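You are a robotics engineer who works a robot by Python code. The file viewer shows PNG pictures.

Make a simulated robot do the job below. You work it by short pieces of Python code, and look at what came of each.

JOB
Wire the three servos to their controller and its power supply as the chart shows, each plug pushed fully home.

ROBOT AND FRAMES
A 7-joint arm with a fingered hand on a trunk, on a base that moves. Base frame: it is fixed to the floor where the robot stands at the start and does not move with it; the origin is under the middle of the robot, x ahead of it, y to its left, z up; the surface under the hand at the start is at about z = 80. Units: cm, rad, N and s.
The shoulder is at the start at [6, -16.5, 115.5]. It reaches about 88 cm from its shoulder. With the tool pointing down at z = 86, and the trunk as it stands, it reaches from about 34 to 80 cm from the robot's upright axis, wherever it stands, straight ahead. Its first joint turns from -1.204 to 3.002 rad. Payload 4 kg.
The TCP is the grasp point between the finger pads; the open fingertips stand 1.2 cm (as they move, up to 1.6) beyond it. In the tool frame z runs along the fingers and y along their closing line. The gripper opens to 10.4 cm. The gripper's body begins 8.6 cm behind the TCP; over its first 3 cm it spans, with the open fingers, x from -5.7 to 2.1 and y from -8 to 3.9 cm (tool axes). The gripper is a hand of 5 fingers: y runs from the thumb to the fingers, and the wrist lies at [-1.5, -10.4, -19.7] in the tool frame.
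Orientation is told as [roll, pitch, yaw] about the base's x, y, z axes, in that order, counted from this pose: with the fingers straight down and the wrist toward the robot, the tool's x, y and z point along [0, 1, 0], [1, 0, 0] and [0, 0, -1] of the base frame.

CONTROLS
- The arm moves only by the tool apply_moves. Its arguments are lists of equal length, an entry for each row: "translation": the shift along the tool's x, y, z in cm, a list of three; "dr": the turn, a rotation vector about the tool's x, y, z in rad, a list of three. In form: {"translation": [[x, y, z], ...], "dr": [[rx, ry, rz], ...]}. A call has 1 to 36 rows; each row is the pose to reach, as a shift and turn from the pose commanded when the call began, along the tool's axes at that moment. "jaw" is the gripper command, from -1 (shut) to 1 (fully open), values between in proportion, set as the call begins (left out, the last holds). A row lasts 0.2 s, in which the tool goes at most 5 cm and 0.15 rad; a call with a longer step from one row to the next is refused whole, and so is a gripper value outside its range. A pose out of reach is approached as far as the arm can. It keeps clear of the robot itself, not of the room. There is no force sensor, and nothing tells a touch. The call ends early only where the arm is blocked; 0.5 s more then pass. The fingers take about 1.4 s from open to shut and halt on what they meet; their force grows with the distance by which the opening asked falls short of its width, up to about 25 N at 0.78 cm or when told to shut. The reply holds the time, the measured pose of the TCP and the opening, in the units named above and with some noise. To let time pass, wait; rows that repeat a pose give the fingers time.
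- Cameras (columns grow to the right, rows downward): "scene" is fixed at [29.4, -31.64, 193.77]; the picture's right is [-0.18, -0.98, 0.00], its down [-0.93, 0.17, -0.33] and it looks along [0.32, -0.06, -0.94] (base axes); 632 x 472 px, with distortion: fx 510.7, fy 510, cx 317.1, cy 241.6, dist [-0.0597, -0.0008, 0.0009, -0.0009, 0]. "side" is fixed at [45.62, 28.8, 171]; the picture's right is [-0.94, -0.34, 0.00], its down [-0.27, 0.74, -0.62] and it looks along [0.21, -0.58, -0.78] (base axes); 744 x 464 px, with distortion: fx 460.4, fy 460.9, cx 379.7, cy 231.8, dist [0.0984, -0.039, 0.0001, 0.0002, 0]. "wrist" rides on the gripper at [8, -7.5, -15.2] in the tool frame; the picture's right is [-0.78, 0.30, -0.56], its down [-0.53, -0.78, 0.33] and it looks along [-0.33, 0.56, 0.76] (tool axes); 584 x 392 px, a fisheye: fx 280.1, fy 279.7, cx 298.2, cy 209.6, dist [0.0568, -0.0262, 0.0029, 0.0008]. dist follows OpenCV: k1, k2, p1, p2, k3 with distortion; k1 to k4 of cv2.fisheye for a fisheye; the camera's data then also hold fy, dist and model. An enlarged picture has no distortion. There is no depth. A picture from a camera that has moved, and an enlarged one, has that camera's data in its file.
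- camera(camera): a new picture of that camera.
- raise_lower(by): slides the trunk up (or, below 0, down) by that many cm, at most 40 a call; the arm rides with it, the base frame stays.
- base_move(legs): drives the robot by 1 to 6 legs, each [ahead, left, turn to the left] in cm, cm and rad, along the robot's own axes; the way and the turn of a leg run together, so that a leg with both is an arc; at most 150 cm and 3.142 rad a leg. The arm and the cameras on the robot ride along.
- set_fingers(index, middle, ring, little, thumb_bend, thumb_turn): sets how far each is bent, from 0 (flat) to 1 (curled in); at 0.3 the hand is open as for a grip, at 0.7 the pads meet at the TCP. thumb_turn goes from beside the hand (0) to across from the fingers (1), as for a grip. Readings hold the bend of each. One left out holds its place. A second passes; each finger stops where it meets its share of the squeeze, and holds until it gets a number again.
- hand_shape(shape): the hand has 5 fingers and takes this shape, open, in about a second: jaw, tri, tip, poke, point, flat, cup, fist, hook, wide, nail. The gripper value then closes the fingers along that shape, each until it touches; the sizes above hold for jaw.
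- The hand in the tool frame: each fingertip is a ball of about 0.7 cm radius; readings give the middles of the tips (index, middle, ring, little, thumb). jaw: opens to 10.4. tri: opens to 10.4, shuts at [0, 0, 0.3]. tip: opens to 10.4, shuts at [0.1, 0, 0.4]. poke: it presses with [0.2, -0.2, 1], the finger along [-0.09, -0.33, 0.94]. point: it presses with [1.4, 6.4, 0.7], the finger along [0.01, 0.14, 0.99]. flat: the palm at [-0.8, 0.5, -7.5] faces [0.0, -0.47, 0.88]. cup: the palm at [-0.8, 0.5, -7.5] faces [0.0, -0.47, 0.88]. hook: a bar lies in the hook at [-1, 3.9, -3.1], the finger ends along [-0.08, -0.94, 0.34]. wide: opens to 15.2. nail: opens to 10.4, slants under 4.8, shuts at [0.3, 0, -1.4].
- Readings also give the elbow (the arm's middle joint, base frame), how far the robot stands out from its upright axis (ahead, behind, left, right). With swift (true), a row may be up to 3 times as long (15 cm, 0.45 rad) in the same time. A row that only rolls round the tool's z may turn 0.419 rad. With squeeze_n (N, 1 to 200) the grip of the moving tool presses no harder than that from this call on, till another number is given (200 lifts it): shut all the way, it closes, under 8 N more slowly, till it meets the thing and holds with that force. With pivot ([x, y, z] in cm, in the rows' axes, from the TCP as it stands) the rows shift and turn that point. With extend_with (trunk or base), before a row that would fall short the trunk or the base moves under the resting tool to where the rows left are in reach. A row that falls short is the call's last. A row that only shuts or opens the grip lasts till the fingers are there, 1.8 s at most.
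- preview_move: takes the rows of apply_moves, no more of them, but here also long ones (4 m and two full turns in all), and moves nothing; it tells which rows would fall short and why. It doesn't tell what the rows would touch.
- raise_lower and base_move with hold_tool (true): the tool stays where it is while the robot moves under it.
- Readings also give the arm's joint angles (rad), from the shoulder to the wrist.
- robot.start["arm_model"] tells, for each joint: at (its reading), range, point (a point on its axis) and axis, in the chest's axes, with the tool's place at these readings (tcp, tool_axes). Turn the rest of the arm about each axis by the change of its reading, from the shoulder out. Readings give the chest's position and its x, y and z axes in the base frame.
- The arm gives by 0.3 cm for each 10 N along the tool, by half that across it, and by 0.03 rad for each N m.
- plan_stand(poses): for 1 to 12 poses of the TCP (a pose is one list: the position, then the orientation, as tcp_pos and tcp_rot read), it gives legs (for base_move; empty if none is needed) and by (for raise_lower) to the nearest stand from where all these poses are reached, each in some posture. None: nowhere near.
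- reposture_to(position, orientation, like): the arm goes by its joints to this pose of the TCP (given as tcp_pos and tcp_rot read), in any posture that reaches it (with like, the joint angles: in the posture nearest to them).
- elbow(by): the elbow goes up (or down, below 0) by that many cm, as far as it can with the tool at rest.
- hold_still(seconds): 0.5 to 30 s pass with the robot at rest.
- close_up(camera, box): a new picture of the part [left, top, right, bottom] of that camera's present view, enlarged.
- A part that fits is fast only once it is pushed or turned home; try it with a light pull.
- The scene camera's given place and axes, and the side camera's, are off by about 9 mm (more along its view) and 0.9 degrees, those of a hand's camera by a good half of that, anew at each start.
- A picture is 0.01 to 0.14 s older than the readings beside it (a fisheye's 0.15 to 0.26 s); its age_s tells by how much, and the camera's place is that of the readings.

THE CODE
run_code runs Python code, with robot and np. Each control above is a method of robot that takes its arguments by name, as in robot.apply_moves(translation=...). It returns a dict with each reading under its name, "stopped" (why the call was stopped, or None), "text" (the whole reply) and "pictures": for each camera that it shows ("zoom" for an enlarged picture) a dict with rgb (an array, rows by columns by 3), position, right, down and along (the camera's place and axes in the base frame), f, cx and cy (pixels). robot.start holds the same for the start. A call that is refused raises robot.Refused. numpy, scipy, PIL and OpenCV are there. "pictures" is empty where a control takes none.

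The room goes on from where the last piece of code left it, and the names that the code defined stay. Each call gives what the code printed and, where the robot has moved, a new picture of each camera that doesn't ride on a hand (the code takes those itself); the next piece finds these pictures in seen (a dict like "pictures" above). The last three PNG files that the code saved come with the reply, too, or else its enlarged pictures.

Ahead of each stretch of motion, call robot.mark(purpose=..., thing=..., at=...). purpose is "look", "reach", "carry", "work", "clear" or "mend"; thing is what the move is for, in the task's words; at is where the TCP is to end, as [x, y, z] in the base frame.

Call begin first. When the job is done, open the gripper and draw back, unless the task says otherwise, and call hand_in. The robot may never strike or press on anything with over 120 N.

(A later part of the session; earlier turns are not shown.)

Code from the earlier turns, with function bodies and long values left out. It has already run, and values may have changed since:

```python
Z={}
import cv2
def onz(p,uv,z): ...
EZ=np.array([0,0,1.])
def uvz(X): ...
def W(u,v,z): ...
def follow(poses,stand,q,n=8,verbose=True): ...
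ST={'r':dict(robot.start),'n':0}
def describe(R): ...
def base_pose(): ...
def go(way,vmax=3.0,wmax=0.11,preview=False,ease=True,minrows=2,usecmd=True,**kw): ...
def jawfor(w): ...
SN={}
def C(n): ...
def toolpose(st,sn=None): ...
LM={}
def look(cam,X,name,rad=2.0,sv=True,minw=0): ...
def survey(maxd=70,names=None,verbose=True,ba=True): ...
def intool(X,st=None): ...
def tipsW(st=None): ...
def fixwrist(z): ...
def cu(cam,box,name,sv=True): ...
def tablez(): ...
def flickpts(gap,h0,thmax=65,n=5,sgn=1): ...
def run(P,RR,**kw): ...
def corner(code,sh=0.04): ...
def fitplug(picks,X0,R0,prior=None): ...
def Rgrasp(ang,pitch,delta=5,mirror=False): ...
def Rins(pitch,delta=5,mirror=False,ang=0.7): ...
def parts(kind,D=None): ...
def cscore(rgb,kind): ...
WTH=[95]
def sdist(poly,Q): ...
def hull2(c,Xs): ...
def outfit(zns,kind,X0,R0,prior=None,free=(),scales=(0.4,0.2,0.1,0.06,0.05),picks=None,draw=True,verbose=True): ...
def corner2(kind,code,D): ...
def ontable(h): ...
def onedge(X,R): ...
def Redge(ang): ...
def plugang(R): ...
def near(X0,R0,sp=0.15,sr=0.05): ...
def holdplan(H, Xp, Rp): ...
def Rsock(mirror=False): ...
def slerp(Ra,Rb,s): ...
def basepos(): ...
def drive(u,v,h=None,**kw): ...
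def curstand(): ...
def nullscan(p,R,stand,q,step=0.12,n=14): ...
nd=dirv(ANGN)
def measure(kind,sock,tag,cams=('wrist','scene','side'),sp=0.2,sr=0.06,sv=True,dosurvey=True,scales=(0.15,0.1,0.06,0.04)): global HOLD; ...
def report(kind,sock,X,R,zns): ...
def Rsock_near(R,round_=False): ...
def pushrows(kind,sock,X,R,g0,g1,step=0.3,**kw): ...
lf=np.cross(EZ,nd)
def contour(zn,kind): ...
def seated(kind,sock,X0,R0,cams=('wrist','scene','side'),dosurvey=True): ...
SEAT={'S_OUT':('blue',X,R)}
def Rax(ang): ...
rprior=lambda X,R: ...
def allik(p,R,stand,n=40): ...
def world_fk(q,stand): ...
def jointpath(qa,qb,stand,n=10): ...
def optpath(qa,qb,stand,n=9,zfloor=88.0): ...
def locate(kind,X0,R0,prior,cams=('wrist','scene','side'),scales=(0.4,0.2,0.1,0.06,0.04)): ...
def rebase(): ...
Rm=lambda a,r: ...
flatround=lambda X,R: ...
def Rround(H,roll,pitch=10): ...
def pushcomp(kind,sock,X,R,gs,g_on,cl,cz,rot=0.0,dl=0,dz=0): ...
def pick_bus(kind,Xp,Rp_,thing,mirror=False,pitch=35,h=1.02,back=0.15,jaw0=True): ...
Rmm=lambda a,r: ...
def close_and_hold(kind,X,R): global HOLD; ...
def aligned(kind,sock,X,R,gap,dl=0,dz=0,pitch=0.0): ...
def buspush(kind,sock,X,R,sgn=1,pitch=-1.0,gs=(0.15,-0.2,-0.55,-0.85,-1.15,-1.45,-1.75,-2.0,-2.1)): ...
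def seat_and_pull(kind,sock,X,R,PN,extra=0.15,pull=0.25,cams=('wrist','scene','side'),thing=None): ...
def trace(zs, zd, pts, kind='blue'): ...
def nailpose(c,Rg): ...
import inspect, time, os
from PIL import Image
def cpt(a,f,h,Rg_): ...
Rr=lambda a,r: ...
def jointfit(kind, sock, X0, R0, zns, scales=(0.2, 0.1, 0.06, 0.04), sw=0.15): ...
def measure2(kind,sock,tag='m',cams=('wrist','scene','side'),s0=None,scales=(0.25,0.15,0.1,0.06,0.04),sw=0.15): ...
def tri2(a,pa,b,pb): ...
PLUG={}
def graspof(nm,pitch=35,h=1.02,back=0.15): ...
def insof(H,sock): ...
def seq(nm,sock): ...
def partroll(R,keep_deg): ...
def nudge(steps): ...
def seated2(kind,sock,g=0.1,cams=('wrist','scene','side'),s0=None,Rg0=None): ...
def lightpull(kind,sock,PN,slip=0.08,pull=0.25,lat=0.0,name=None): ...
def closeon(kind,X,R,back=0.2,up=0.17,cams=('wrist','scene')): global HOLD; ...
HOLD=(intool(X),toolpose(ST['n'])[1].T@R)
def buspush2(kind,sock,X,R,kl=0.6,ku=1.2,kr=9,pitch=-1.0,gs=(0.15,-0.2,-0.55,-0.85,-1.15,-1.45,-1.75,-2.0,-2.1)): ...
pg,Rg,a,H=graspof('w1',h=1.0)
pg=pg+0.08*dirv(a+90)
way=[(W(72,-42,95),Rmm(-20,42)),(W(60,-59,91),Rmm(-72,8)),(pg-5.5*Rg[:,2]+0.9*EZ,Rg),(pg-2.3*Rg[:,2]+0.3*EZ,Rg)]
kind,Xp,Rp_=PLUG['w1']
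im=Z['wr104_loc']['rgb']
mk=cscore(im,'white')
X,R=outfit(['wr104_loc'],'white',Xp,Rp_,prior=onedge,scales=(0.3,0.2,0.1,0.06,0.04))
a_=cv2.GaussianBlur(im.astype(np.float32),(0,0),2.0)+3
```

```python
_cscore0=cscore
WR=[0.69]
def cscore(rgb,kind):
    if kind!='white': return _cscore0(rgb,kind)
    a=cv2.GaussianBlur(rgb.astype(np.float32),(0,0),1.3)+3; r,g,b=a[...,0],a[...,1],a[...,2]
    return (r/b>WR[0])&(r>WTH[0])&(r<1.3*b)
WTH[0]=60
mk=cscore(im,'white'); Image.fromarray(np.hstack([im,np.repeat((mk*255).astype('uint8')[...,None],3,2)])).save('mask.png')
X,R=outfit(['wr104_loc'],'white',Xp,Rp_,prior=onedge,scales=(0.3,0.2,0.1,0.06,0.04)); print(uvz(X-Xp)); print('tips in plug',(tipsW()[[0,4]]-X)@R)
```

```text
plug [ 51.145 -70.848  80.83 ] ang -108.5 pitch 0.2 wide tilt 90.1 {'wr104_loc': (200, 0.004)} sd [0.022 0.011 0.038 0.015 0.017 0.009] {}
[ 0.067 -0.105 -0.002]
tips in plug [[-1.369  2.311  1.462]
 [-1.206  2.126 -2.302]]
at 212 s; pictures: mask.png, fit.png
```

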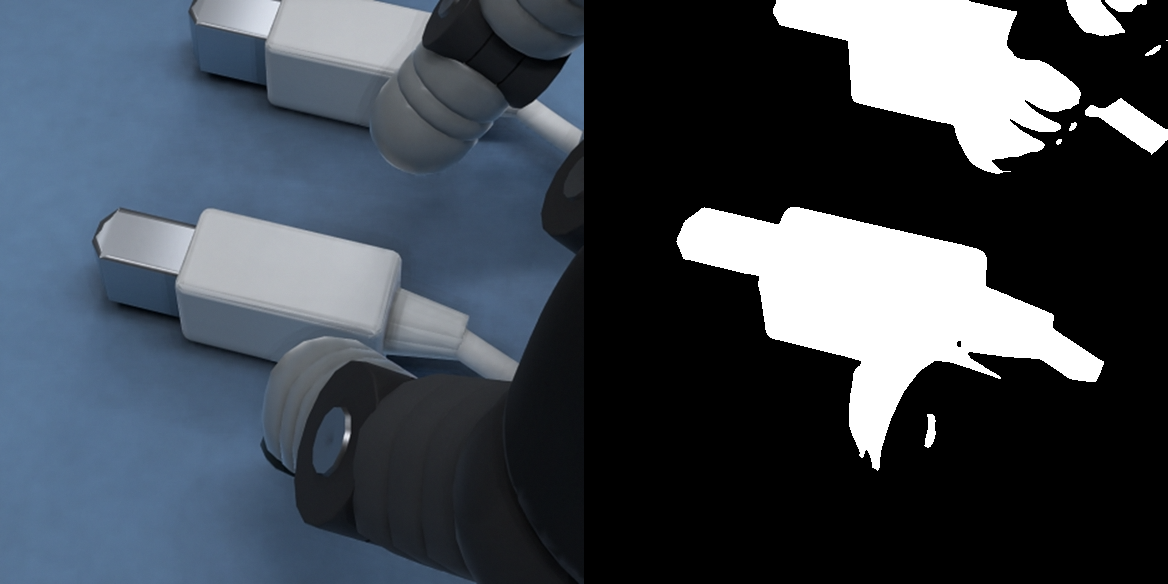

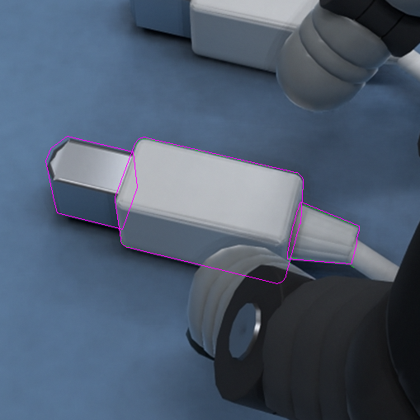

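```python
def lowerto(kind,X,R,tgt=(-0.2,0.19,-0.08),cams=('wrist',),prior=None):
    t=((tipsW()[[0,4]]-X)@R).mean(0); d=R@(np.array(tgt)-t); p0,R0=base_pose()
    lat=(d@R[:,2])*R[:,2]
    go([(p0+0.35*d+0.55*lat,R0),(p0+d,R0)],vmax=0.9)
    time.sleep(0.6); survey(verbose=False)
    X,R=locate(kind,X,R,prior or onedge,cams=cams,scales=(0.3,0.2,0.1,0.06,0.04)); print('tips in plug',(tipsW()[[0,4]]-X)@R); return X,R
X,R=lowerto('white',X,R)
```

```text
6 rows; off [ 0.065 -0.382  0.002] rot [ 0.001  0.001 -0.001]
t 213.0 stopped None uvz [ 51.281 -70.501  81.4  ] ang -108.8 pitch 35.0 roll -4.2 w 2.5 q [1.658, 1.264, -2.274, 1.868, -1.274, 1.775, 1.307] chest [ 21.075 -36.984 114.59 ]
  tips [[-0.01, 1.82, 0.42], [-0.78, -0.36, -4.84], [-2.5, -0.65, -5.44], [-3.62, -0.83, -6.2], [0.0, -1.95, 0.31]] bend [0.6, 0.93, 0.95, 0.96, 0.61, 1.0]
plug [ 51.162 -70.895  80.829] ang -108.3 pitch 0.5 wide tilt 89.8 {'wr105_loc': (242, 0.008)} sd [0.023 0.014 0.038 0.016 0.016 0.011] {}
tips in plug [[-0.285  0.35   1.864]
 [-0.118  0.184 -1.901]]
at 213 s; pictures: scene, side, fit.png
```

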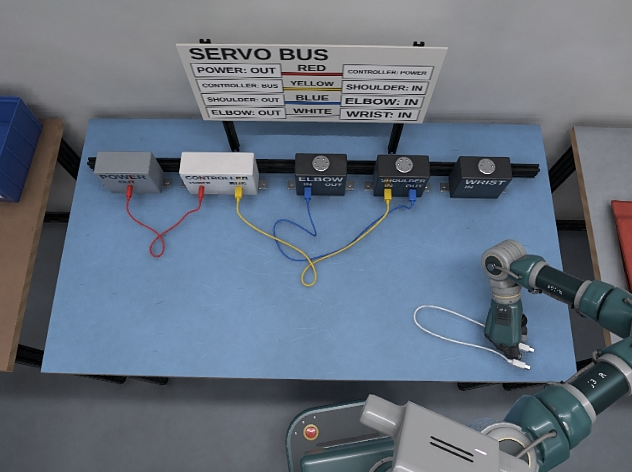

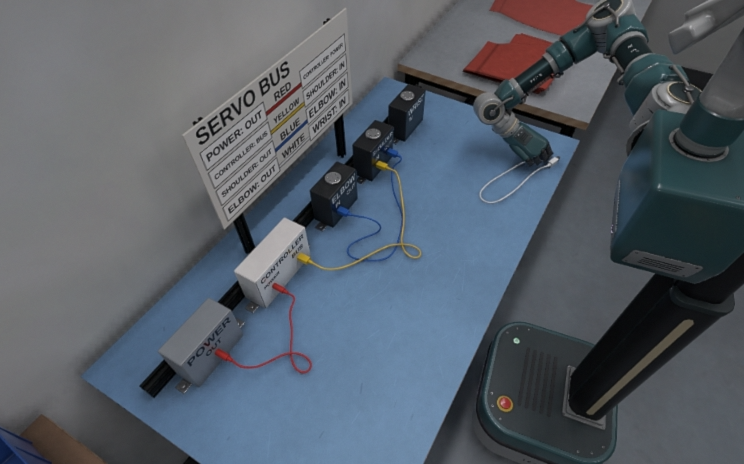

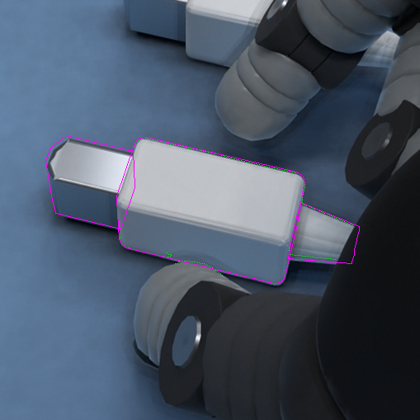

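```python
X,R=closeon('white',X,R,cams=('wrist',))
rebase(); p0,R0=base_pose()
pi,Ri=holdplan(HOLD,LM['E_OUT']-1.4*nd,Rsock()); pre=pi-3.1*nd+0.4*EZ; print(uvz(pi))
way=[(p0+2.5*EZ-0.7*Rg[:,2],R0),(W(58,-63,86.5),Rmm(-78,0)),(W(68,-47,88),Rmm(-28,14)),(W(75.5,-34,89.5),Rmm(-2,56)),(pi-5.5*nd+2.2*EZ-0.8*lf,Ri),(pre,Ri)]
follow([('w',p,R) for p,R in way],curstand(),np.array(ST['r']['joint angles']))
go(way+[(pi+0.7*nd,Ri)],vmax=3.0,wmax=0.13,preview=True);
```

```text
shift [-0.019  0.004 -0.097]
1 rows; off [-0.063 -0.262 -0.001] rot [ 0.001  0.001 -0.001]
t 214.5 stopped None uvz [ 51.135 -70.377  81.3  ] ang -108.8 pitch 35.0 roll -4.2 w 0.99 q [1.658, 1.265, -2.274, 1.871, -1.276, 1.772, 1.309] chest [ 21.079 -37.004 114.59 ]
  tips [[0.23, 1.12, 0.39], [-0.76, -0.44, -5.27], [-2.51, -0.71, -5.95], [-3.57, -0.69, -6.62], [0.03, -1.07, 0.16]] bend [0.67, 0.96, 0.98, 0.99, 0.66, 1.0]
plug [ 50.924 -70.713  80.899] ang -105.2 pitch 0.8 wide tilt 87.6 {'wr106_loc': (133, 0.005)} sd [0.061 0.023 0.113 0.023 0.034 0.014] {}
tips in plug [[-0.095  0.252  1.067]
 [-0.14   0.26  -1.144]]
(array([0.087, 0.041, 0.556]), array([[ 0.826,  0.559,  0.076],
       [-0.113,  0.032,  0.993],
       [ 0.553, -0.828,  0.09 ]]))
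[ 85.361 -28.19   84.573]
w        [ 1.35  1.34 -1.82  1.9  -1.3   1.95  1.36] err 0.00 worst 0.00 margin 0.06 j6 elbow z 112
w        [ 1.7   0.96 -2.18  1.96 -1.34  1.93  1.21] err 0.00 worst 0.00 margin 0.08 j6 elbow z 116
w        [ 1.84  0.52 -2.2   2.06 -1.67  1.74  0.9 ] err 0.00 worst 0.00 margin 0.27 j6 elbow z 122
w        [ 1.47  0.82 -1.68  2.09 -2.17  1.3   0.5 ] err 0.00 worst 0.00 margin 0.43 j4 elbow z 112
w        [ 0.93  0.86 -1.23  1.85 -2.08  0.69  0.21] err 0.00 worst 0.00 margin 0.66 j4 elbow z 101
w        [ 0.93  0.79 -1.23  1.73 -2.03  0.67  0.12] err 0.00 worst 0.00 margin 0.78 j4 elbow z 100
29 rows; every row is in reach
fingertips at the last pose, as now bent (base frame): [[79.3, -44.1, 83.4], [74.8, -47.5, 85.5], [73.1, -46.8, 86.0], [71.9, -46.4, 86.1], [79.2, -44.1, 85.6]]
at 215 s; pictures: scene, side, fit.png
```

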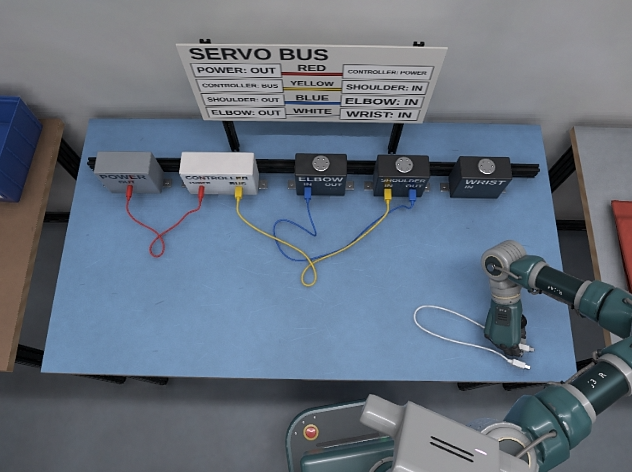

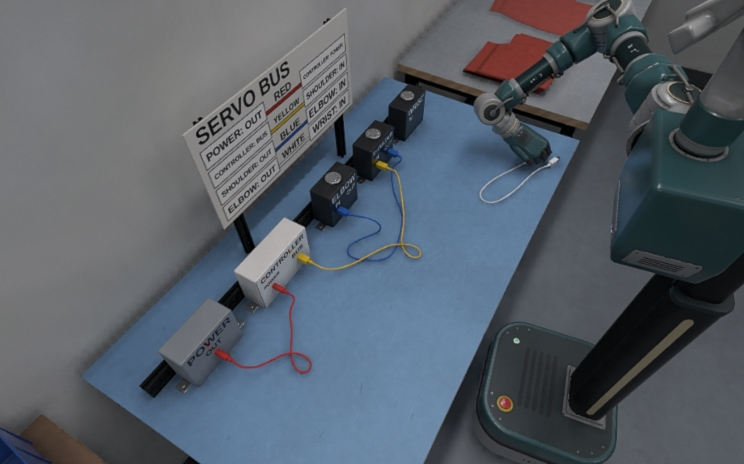

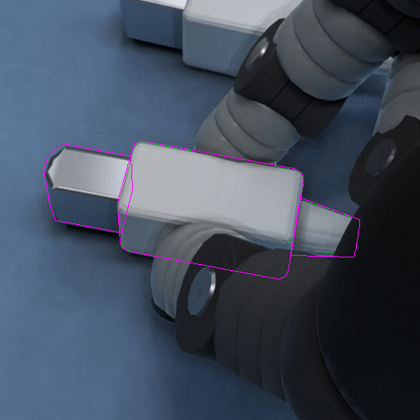

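```python
robot.mark(purpose='carry',thing='white cable plug to ELBOW OUT',at=pi.tolist())
go(way,vmax=3.0,wmax=0.13)
time.sleep(0.6)
X,R,zns=measure2('white','E_OUT',scales=(0.4,0.3,0.2,0.1,0.06,0.04))
```

```text
28 rows; off [ 0.069  0.042 -0.023] rot [-0.    -0.006  0.003]
t 220.7 stopped None uvz [ 82.33  -28.173  84.95 ] ang -33.5 pitch -4.1 roll 83.6 w 0.85 q [1.442, 0.796, -1.916, 1.745, -2.072, 0.34, 0.494] chest [ 21.333 -36.739 114.34 ]
  tips [[0.23, 1.12, 0.39], [-0.92, -0.36, -6.01], [-2.48, -0.45, -6.63], [-3.72, -0.51, -7.11], [0.07, -1.12, 0.29]] bend [0.66, 1.0, 1.0, 1.0, 0.67, 1.0]
patches 6
plug [ 82.752 -27.566  84.89 ] ang 1.7 pitch -0.5 tilt 178.6 {'wr107_m': (123, 0.008), 'sc107_m': (147, 0.007), 'si107_m': (79, 0.007)} sd [0.012 0.008 0.013 0.014 0.005 0.004 0.017 0.033 0.022] hand offset [-0.02   0.06   0.066]
in hand [0.075 0.06  0.707]
nose-socket (in,left,up) [-1.681  0.292  0.394] front [-2.98   0.265  0.406]
shift [-0.012  0.019  0.152]
at 221 s; pictures: scene, side, m.png
```

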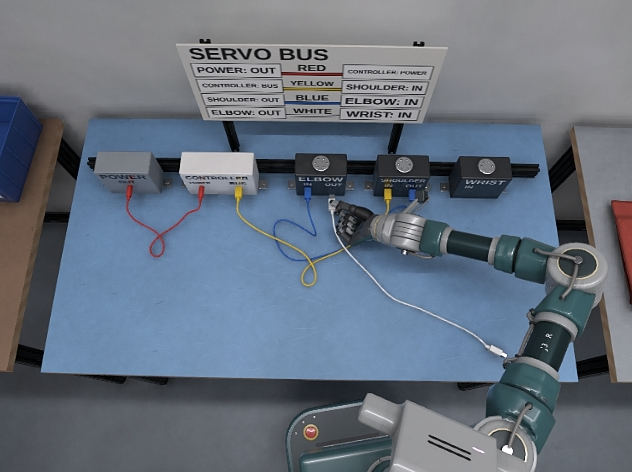

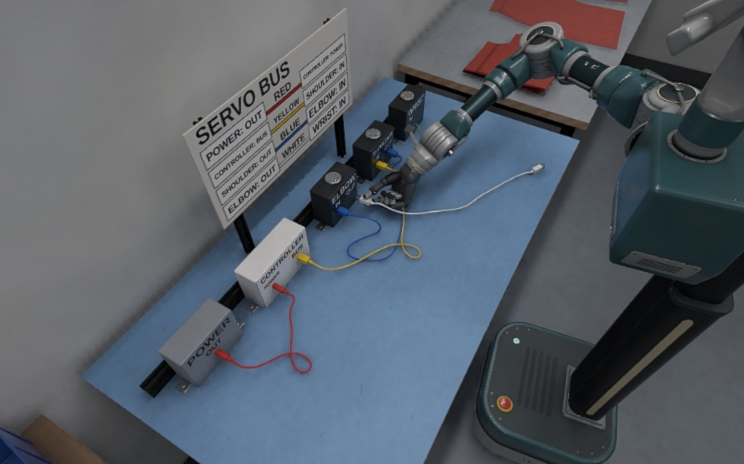

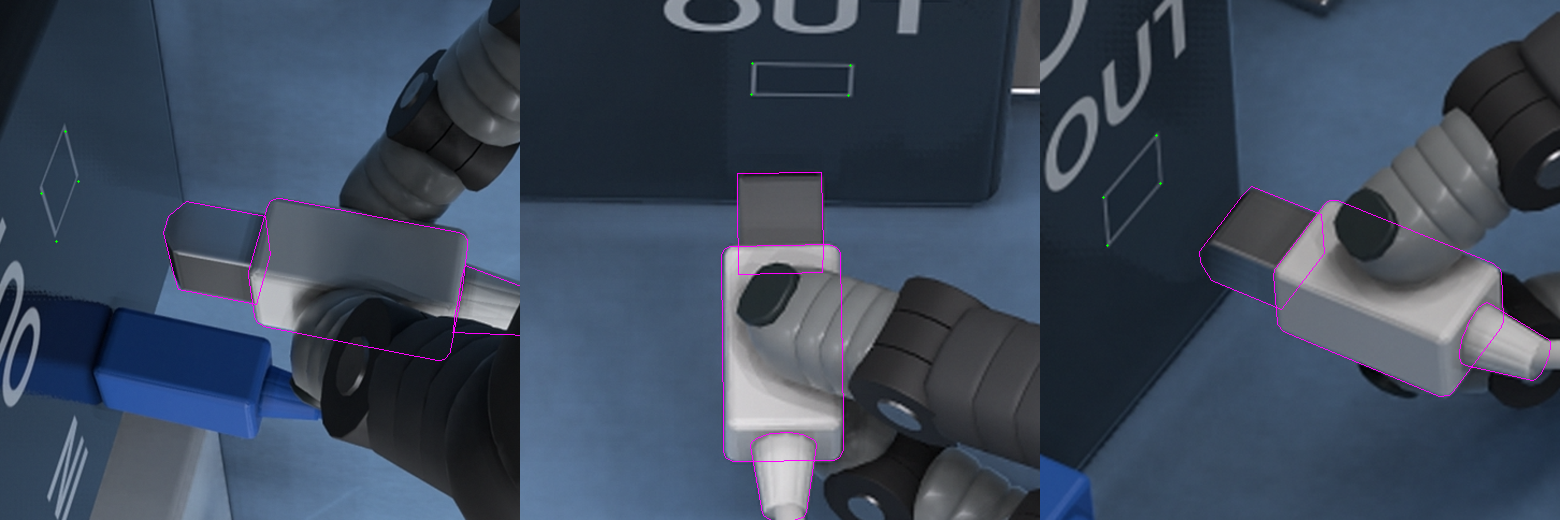

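```python
HOLD=(intool(X),toolpose(ST['n'])[1].T@R); sprev=SN[ST['n']].copy()
pa,Ra=aligned('white','E_OUT',X,R,0.3,pitch=-1.0); print(describe(Ra))
robot.mark(purpose='work',thing='white cable plug into ELBOW OUT',at=aligned('white','E_OUT',X,R,-1.3)[0].tolist())
go([(pa,Ra)],vmax=0.7,wmax=0.04)
time.sleep(0.6)
X,R,zns=measure2('white','E_OUT',s0=sprev)
```

```text
ang -34.8 pitch -5.5 roll 83.0
5 rows; off [ 0.041  0.073 -0.1  ] rot [-0.005  0.     0.006]
t 222.0 stopped None uvz [ 83.671 -28.357  84.49 ] ang -34.5 pitch -5.3 roll 83.0 w 0.86 q [1.447, 0.778, -1.934, 1.693, -2.0, 0.302, 0.45] chest [ 21.333 -36.739 114.34 ]
  tips [[0.23, 1.12, 0.39], [-0.77, -0.18, -5.96], [-2.48, -0.45, -6.63], [-3.72, -0.51, -7.11], [-0.03, -1.1, 0.3]] bend [0.66, 1.0, 1.0, 1.0, 0.67, 1.0]
patches 2
plug [ 84.073 -27.808  84.453] ang 0.5 pitch -1.7 tilt 179.1 {'wr108_m': (132, 0.009), 'sc108_m': (143, 0.007), 'si108_m': (85, 0.009)} sd [0.011 0.006 0.012 0.011 0.006 0.004 0.017 0.034 0.02 ] hand offset [-0.013  0.026  0.055]
in hand [0.053 0.034 0.671]
nose-socket (in,left,up) [-0.363 -0.017 -0.096] front [-1.663 -0.017 -0.058]
shift [-0.022 -0.026 -0.036]
at 222 s; pictures: scene, side, m.png
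```

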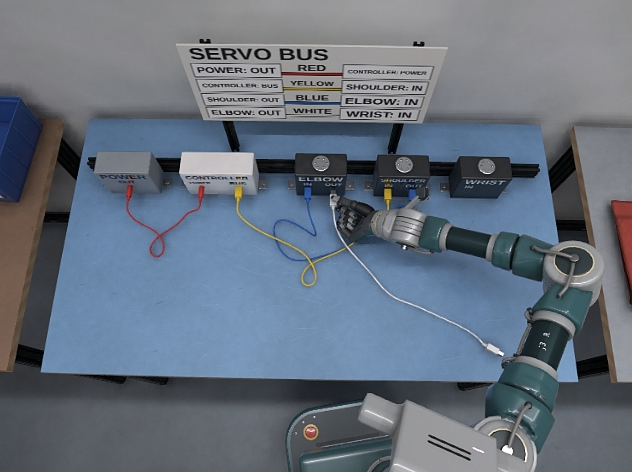

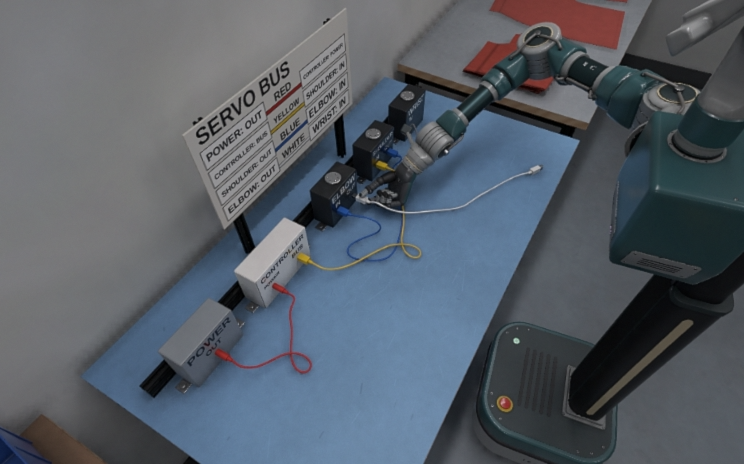

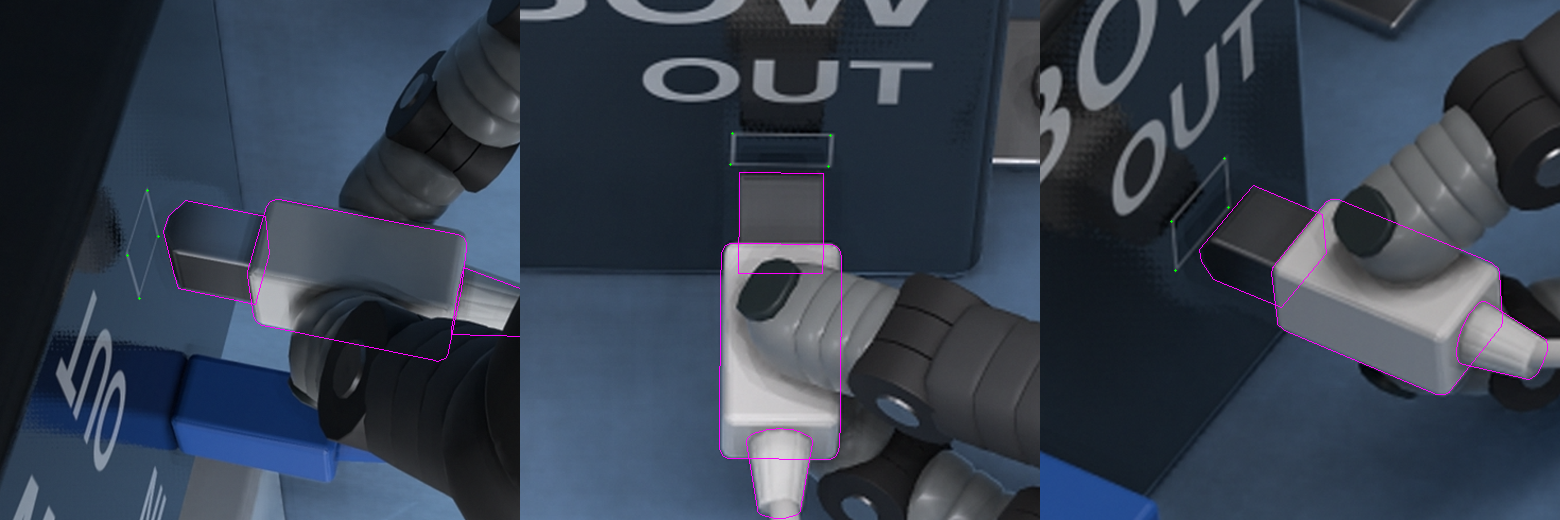

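```python
HOLD=(intool(X),toolpose(ST['n'])[1].T@R); sprev=SN[ST['n']].copy()
P,RR=buspush2('white','E_OUT',X,R,kl=0.5,ku=1.15); PN=aligned('white','E_OUT',X,R,-1.3,pitch=-1.0)
print('cam',uvz(P[-1]+RR[-1]@np.array([8,-7.5,-15.2])))
run(P,RR); time.sleep(0.6)
X,R=seated2('white','E_OUT',0.15,s0=sprev)
```

```text
cam [ 85.234 -45.365  92.581]
9 rows; off [-0.439  0.016 -0.389] rot [-0.004  0.007  0.001]
t 224.2 stopped None uvz [ 85.654 -28.229  84.61 ] ang -34.9 pitch -7.8 roll 80.7 w 0.76 q [1.525, 0.719, -2.044, 1.592, -1.627, 0.227, 0.183] chest [ 21.019 -36.802 114.67 ]
  tips [[0.11, 1.27, 0.38], [-0.77, -0.18, -5.96], [-2.48, -0.45, -6.63], [-3.72, -0.51, -7.11], [-0.27, -0.86, 0.19]] bend [0.66, 1.0, 1.0, 1.0, 0.68, 1.0]
plug [ 85.711 -27.769  84.456] ang -1.0 pitch 1.4 tilt 178.2 {'wr109_E_OUT': (118, 0.009), 'sc109_E_OUT': (92, 0.007), 'si109_E_OUT': (40, 0.009)} sd [0.012 0.012 0.014 0.015 0.006 0.008 0.026 0.095 0.05 ] hand offset [-0.036 -0.139  0.075]
in hand [-0.233  0.214  0.567]
nose-socket (in,left,up) [ 1.275 -0.063  0.05 ] front [-0.025 -0.029  0.018]
tips in plug [[ 0.001 -0.344 -1.072]
 [-0.07  -0.293  1.098]]
at 224 s; pictures: scene, side, m.png
```

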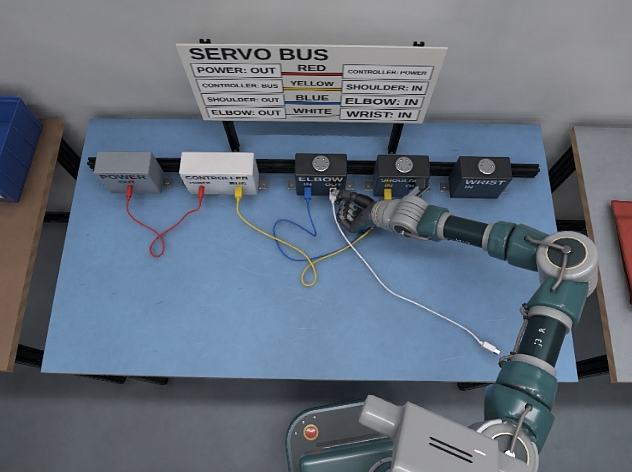

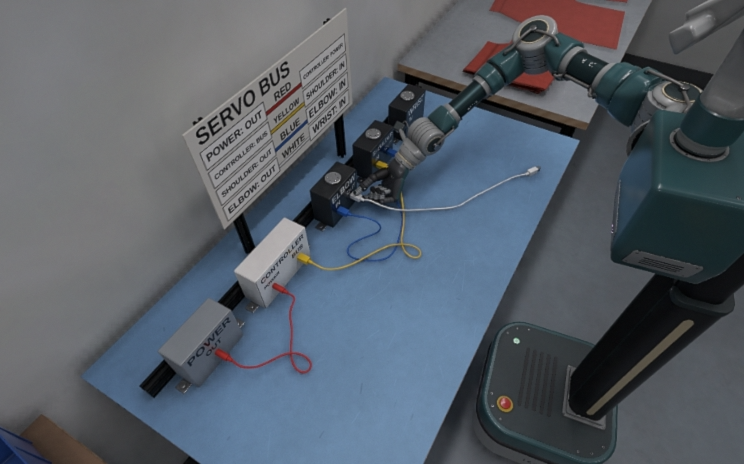

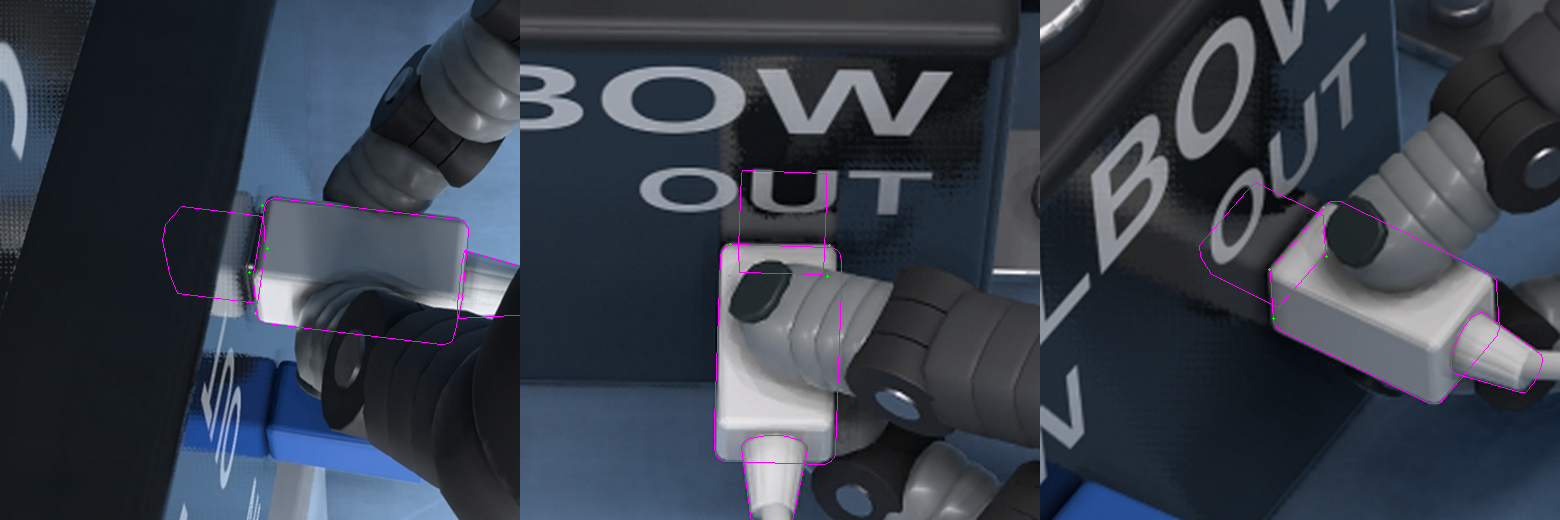

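```python
sprev=SN[ST['n']].copy()
nudge([(0.1,-0.03,0.08,0.3),(0.22,-0.06,0.17,0.6)]); time.sleep(0.6)
X,R=seated2('white','E_OUT',0.0,s0=sprev)
look('wrist',LM['E_OUT']-0.5*nd,'w_b',1.8)
```

```text
2 rows; off [-0.575 -0.001 -0.484] rot [-0.004  0.01   0.004]
t 225.2 stopped None uvz [ 85.74  -28.304  84.69 ] ang -34.8 pitch -8.4 roll 79.9 w 0.77 q [1.52, 0.721, -2.028, 1.583, -1.545, 0.248, 0.105] chest [ 20.976 -36.79  114.66 ]
  tips [[0.11, 1.27, 0.38], [-0.77, -0.18, -5.96], [-2.48, -0.45, -6.63], [-3.72, -0.51, -7.11], [-0.26, -0.83, 0.23]] bend [0.65, 1.0, 1.0, 1.0, 0.68, 1.0]
plug [ 85.741 -27.796  84.48 ] ang -0.5 pitch 0.4 tilt 177.8 {'wr110_E_OUT': (106, 0.009), 'sc110_E_OUT': (97, 0.008), 'si110_E_OUT': (40, 0.006)} sd [0.012 0.013 0.014 0.016 0.006 0.008 0.025 0.115 0.06 ] hand offset [-0.048 -0.097  0.059]
in hand [-0.263  0.257  0.553]
nose-socket (in,left,up) [ 1.305 -0.065  0.029] front [ 0.005 -0.043  0.019]
tips in plug [[ 0.027 -0.353 -1.035]
 [ 0.012 -0.269  1.101]]
at 225 s; pictures: scene, side, m.png, w_b.png
```

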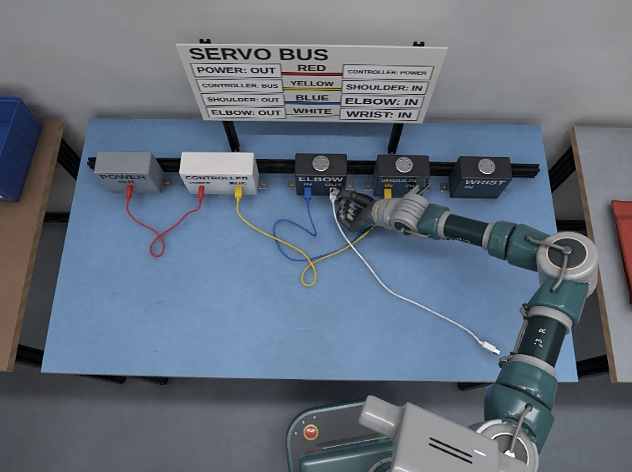

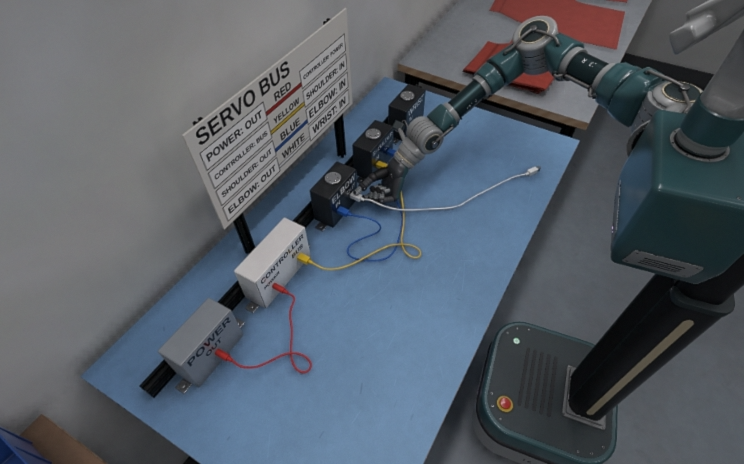

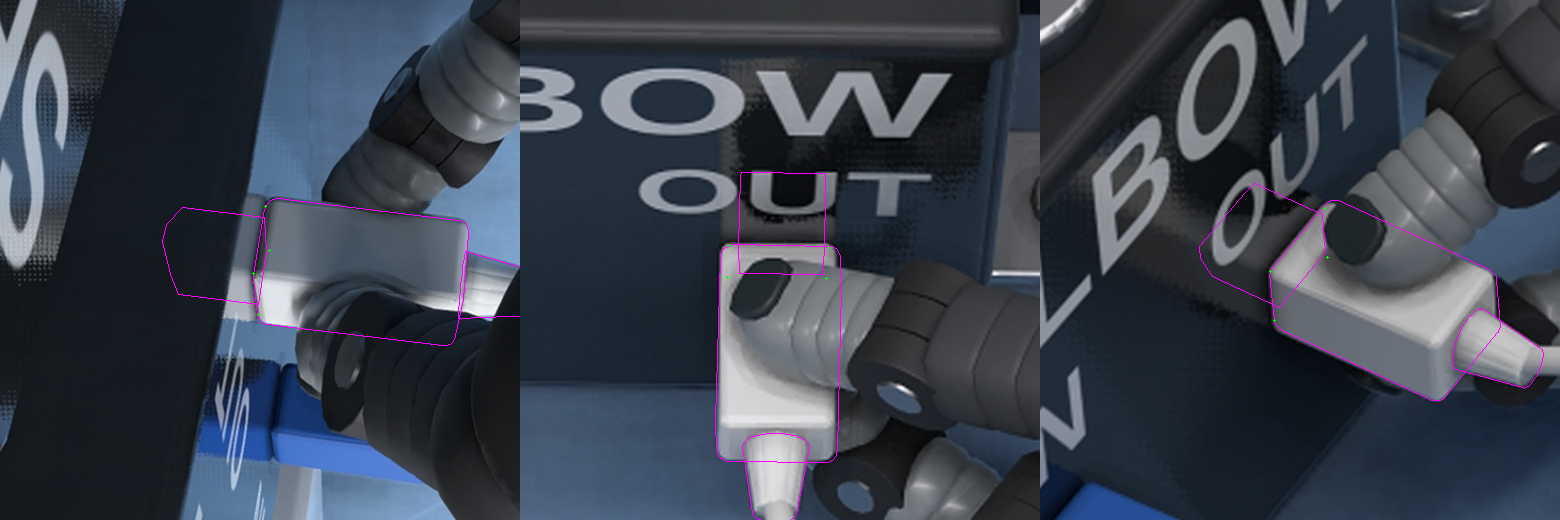

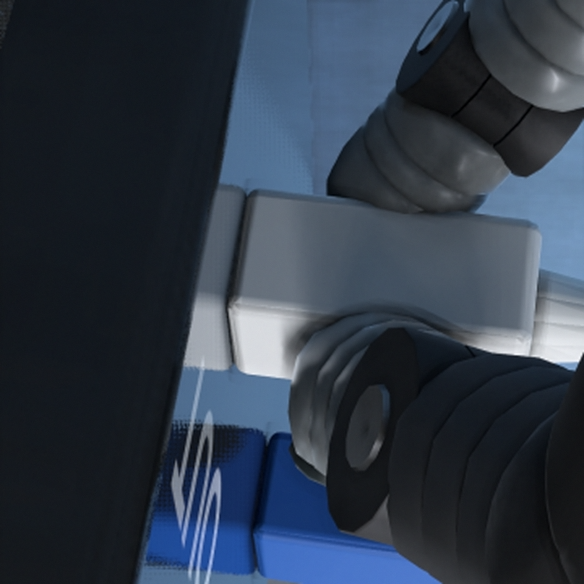

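```python
X,R=lightpull('white','E_OUT',PN,slip=0.1,name='ELBOW OUT'); SEAT['E_OUT']=('white',X,R); os.remove('m.png')
look('wrist',LM['E_OUT']-0.5*nd,'w_b',1.8)
z=cu('scene',[455,320,525,372],'s_w2')
z2=look('side',W(52,-62,80.8),'d_w2',6)
```

```text
3 rows; off [ 0.338  0.025 -0.069] rot [-0.004 -0.002  0.003]
t 226.2 stopped None uvz [ 85.479 -28.376  84.61 ] ang -34.7 pitch -6.6 roll 82.2 w 0.77 q [1.482, 0.742, -1.993, 1.616, -1.794, 0.237, 0.295] chest [ 21.329 -36.822 114.88 ]
  tips [[0.11, 1.27, 0.38], [-0.77, -0.18, -5.96], [-2.48, -0.45, -6.63], [-3.72, -0.51, -7.11], [-0.19, -1.01, 0.25]] bend [0.66, 1.0, 1.0, 1.0, 0.67, 1.0]
plug [ 85.672 -27.852  84.537] ang -1.3 pitch 7.9 tilt -172.5 {'wr111_E_OUT': (80, 0.034), 'sc111_E_OUT': (112, 0.011), 'si111_E_OUT': (37, 0.014)} sd [0.021 0.018 0.019 0.042 0.023 0.007 0.04  0.113 0.054] hand offset [-0.463  0.118 -0.001]
in hand [ 0.314 -0.016  0.707]
nose-socket (in,left,up) [ 1.21  -0.162  0.438] front [-0.077 -0.121  0.26 ]
tips in plug [[-0.526 -0.144 -1.227]
 [-0.534 -0.092  1.076]]
at 226 s; pictures: scene, side, w_b.png, s_w2.png, d_w2.png
```

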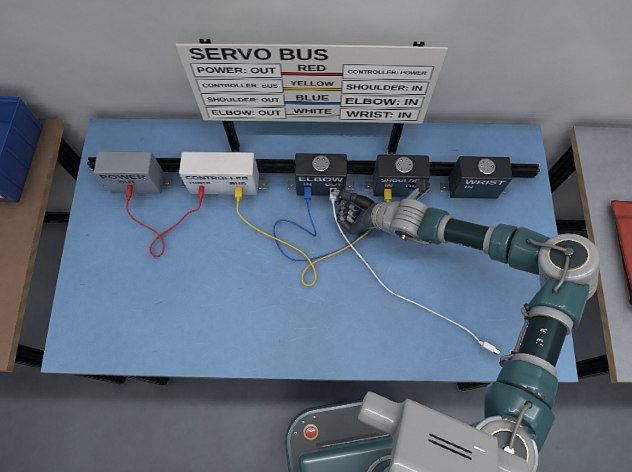

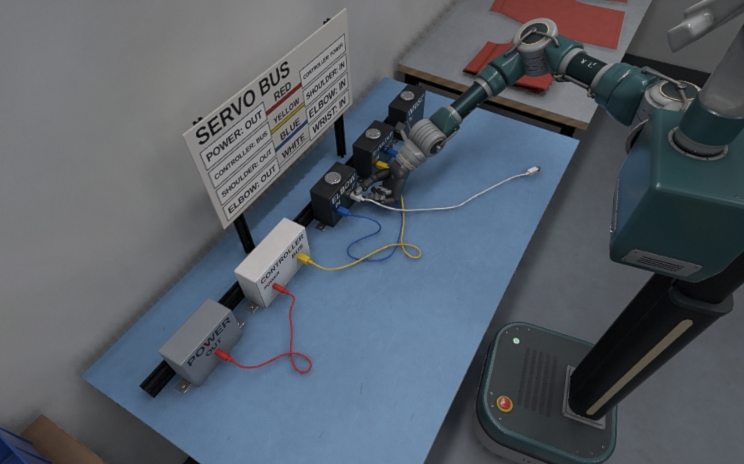

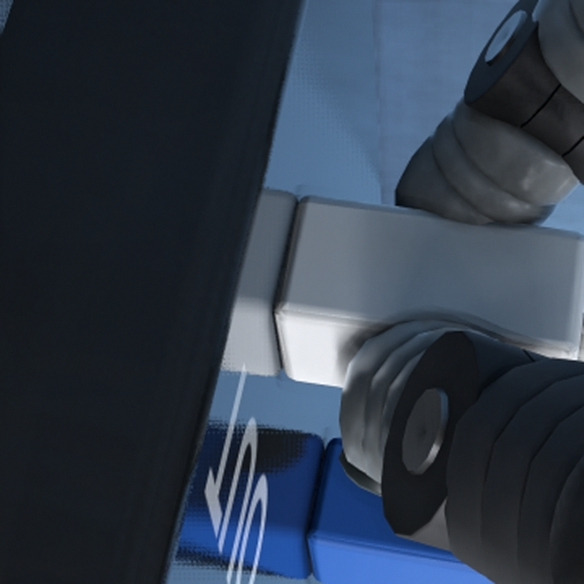

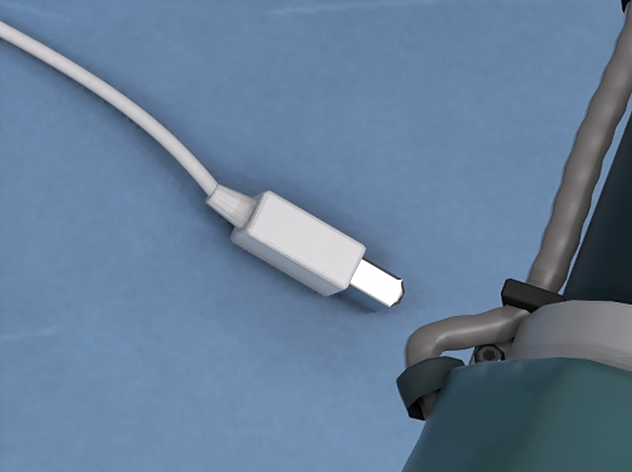

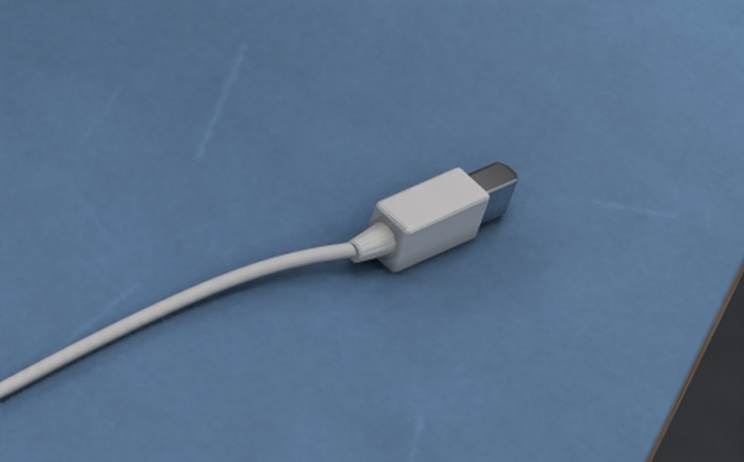

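```python
SN[ST['n']]=SN[ST['n']-1].copy()
X0=onz(C('s_w2'),(300,238),81.3); X0[2]=80.83
X,R=locate('white',X0,Redge(-120),onedge,cams=('scene','side'),scales=(0.5,0.4,0.2,0.1,0.06,0.04)); PLUG['w2']=('white',X,R)
pg,Rg,a,H=graspof('w2',h=1.0)
p0,R0=base_pose(); p0=p0+0.25*nd
way=[(p0-2.4*R0[:,2]-0.3*nd+0.5*EZ,R0),(p0-3.6*R0[:,2]-2.6*nd+4.0*EZ,slerp(R0,Rmm(-5,55),0.45)),(W(72,-40,91.5),Rmm(-24,32)),(W(60,-53,89.5),Rmm(-82,4)),(pg-5.5*Rg[:,2]+0.9*EZ,Rg),(pg-2.3*Rg[:,2]+0.3*EZ,Rg)]
follow([('w',p,R) for p,R in way],curstand(),np.array(ST['r']['joint angles']))
go(way+[(pg,Rg)],vmax=3.2,wmax=0.13,preview=True);
look('side',W(78,-32,82),'d_b',8)
```

```text
plug [ 50.936 -63.071  80.838] ang -120.5 pitch 0.4 wide tilt 87.6 {'sc111_loc': (236, 0.007), 'si111_loc': (178, 0.005)} sd [0.007 0.014 0.017 0.01  0.009 0.006] {}
w        [ 0.95  0.84 -1.25  1.7  -1.9   0.61  0.04] err 0.00 worst 0.00 margin 0.82 j4 elbow z 102
w        [ 1.17  0.86 -1.38  1.9  -2.13  0.98  0.34] err 0.00 worst 0.00 margin 0.61 j4 elbow z 106
w        [ 1.84  0.56 -2.03  2.06 -1.78  1.62  0.89] err 0.00 worst 0.00 margin 0.38 j6 elbow z 122
w        [ 1.77  0.7  -2.15  1.87 -1.1   1.84  1.39] err 0.00 worst 0.00 margin 0.17 j6 elbow z 119
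w        [ 1.45  1.17 -1.86  1.88 -1.04  1.82  1.67] err 0.00 worst 0.00 margin 0.19 j6 elbow z 113
w        [ 1.33  1.2  -1.81  1.87 -1.12  1.79  1.62] err 0.00 worst 0.00 margin 0.22 j6 elbow z 111
29 rows; every row is in reach
fingertips at the last pose, as now bent (base frame): [[37.0, -70.8, 81.0], [41.2, -68.9, 85.5], [42.6, -67.7, 85.1], [43.6, -66.9, 84.8], [38.7, -72.1, 80.9]]
at 226 s; pictures: scene, side, fit.png, d_b.png
```

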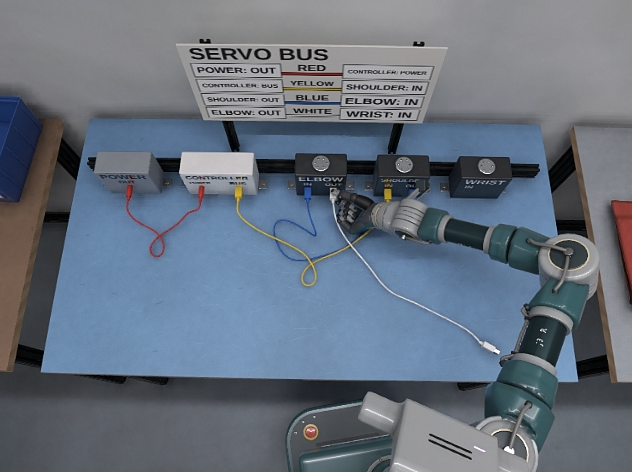

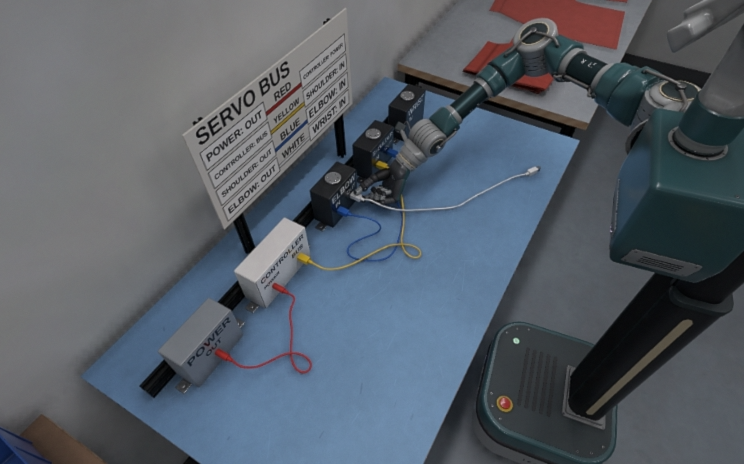

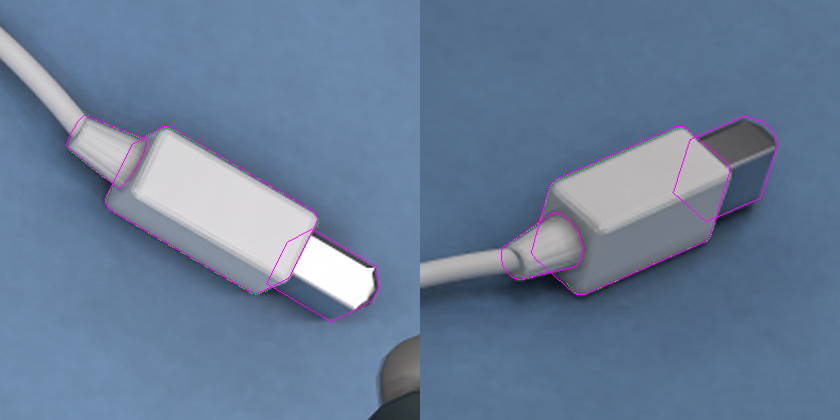

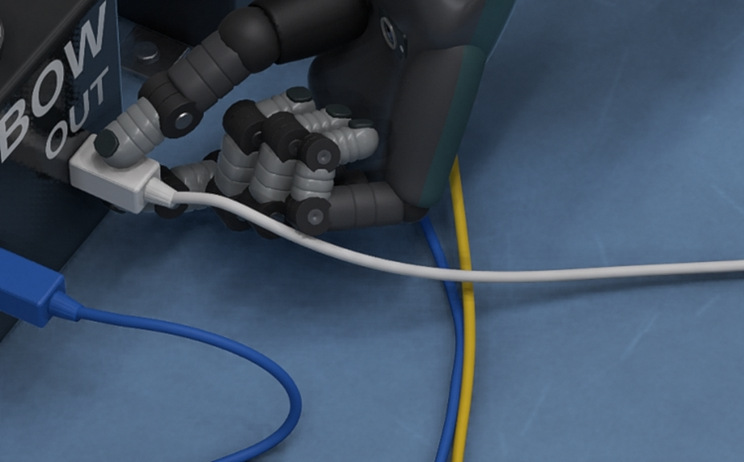

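```python
robot.mark(purpose='clear',thing='white cable plug in ELBOW OUT',at=way[1][0].tolist())
run(np.array([p0]),np.array([R0]),jaw=jawfor(2.7))
robot.mark(purpose='reach',thing='second plug of the white cable',at=pg.tolist())
go(way,vmax=3.2,wmax=0.13)
time.sleep(0.6); survey()
Xe,Re=seated('white','E_OUT',LM['E_OUT']-1.4*nd,Rsock(),cams=('scene','side'))
kind,Xp,Rp_=PLUG['w2']
X,R=locate('white',Xp,Rp_,onedge,cams=('wrist',),scales=(0.4,0.3,0.2,0.1,0.06,0.04)); print(uvz(X-Xp)); print('tips in plug',(tipsW()[[0,4]]-X)@R)
```

```text
1 rows; off [ 0.075 -0.01  -0.029] rot [-0.003 -0.004  0.002]
t 227.5 stopped None uvz [ 85.465 -28.409  84.65 ] ang -34.7 pitch -6.6 roll 82.3 w 2.76 q [1.484, 0.737, -1.997, 1.611, -1.784, 0.234, 0.286] chest [ 21.246 -36.767 114.78 ]
  tips [[0.01, 2.13, 0.46], [-0.87, -0.38, -4.67], [-2.44, -0.67, -5.61], [-3.58, -0.78, -6.16], [0.04, -2.2, 0.3]] bend [0.59, 0.93, 0.95, 0.96, 0.6, 1.0]
28 rows; off [-0.091  0.096 -0.178] rot [-0.005 -0.002  0.002]
t 233.6 stopped None uvz [ 51.881 -61.575  83.24 ] ang -120.6 pitch 35.1 roll -3.8 w 2.76 q [1.637, 1.136, -2.19, 1.88, -1.042, 1.665, 1.576] chest [ 21.152 -36.908 114.89 ]
  tips [[0.01, 2.13, 0.46], [-0.87, -0.38, -4.67], [-2.44, -0.67, -5.61], [-3.58, -0.78, -6.16], [0.04, -2.2, 0.3]] bend [0.59, 0.93, 0.95, 0.96, 0.6, 1.0]
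[]
plug [ 85.739 -27.783  84.499] ang 0.9 pitch -0.1 wide tilt 178.9 {'sc113_E_OUT': (188, 0.007), 'si113_E_OUT': (173, 0.006)} sd [0.011 0.006 0.012 0.011 0.011 0.005] {}
nose-socket (in,left,up) [1.306 0.012 0.021] front [0.006 0.002 0.025]
plug [ 51.084 -62.952  80.828] ang -120.4 pitch 0.3 wide tilt 90.0 {'wr113_loc': (236, 0.004)} sd [0.02  0.012 0.038 0.014 0.015 0.009] {}
[ 0.147  0.119 -0.01 ]
tips in plug [[-1.415  2.193  2.169]
 [-1.266  2.05  -2.159]]
at 234 s; pictures: scene, side, m.png, fit.png
```

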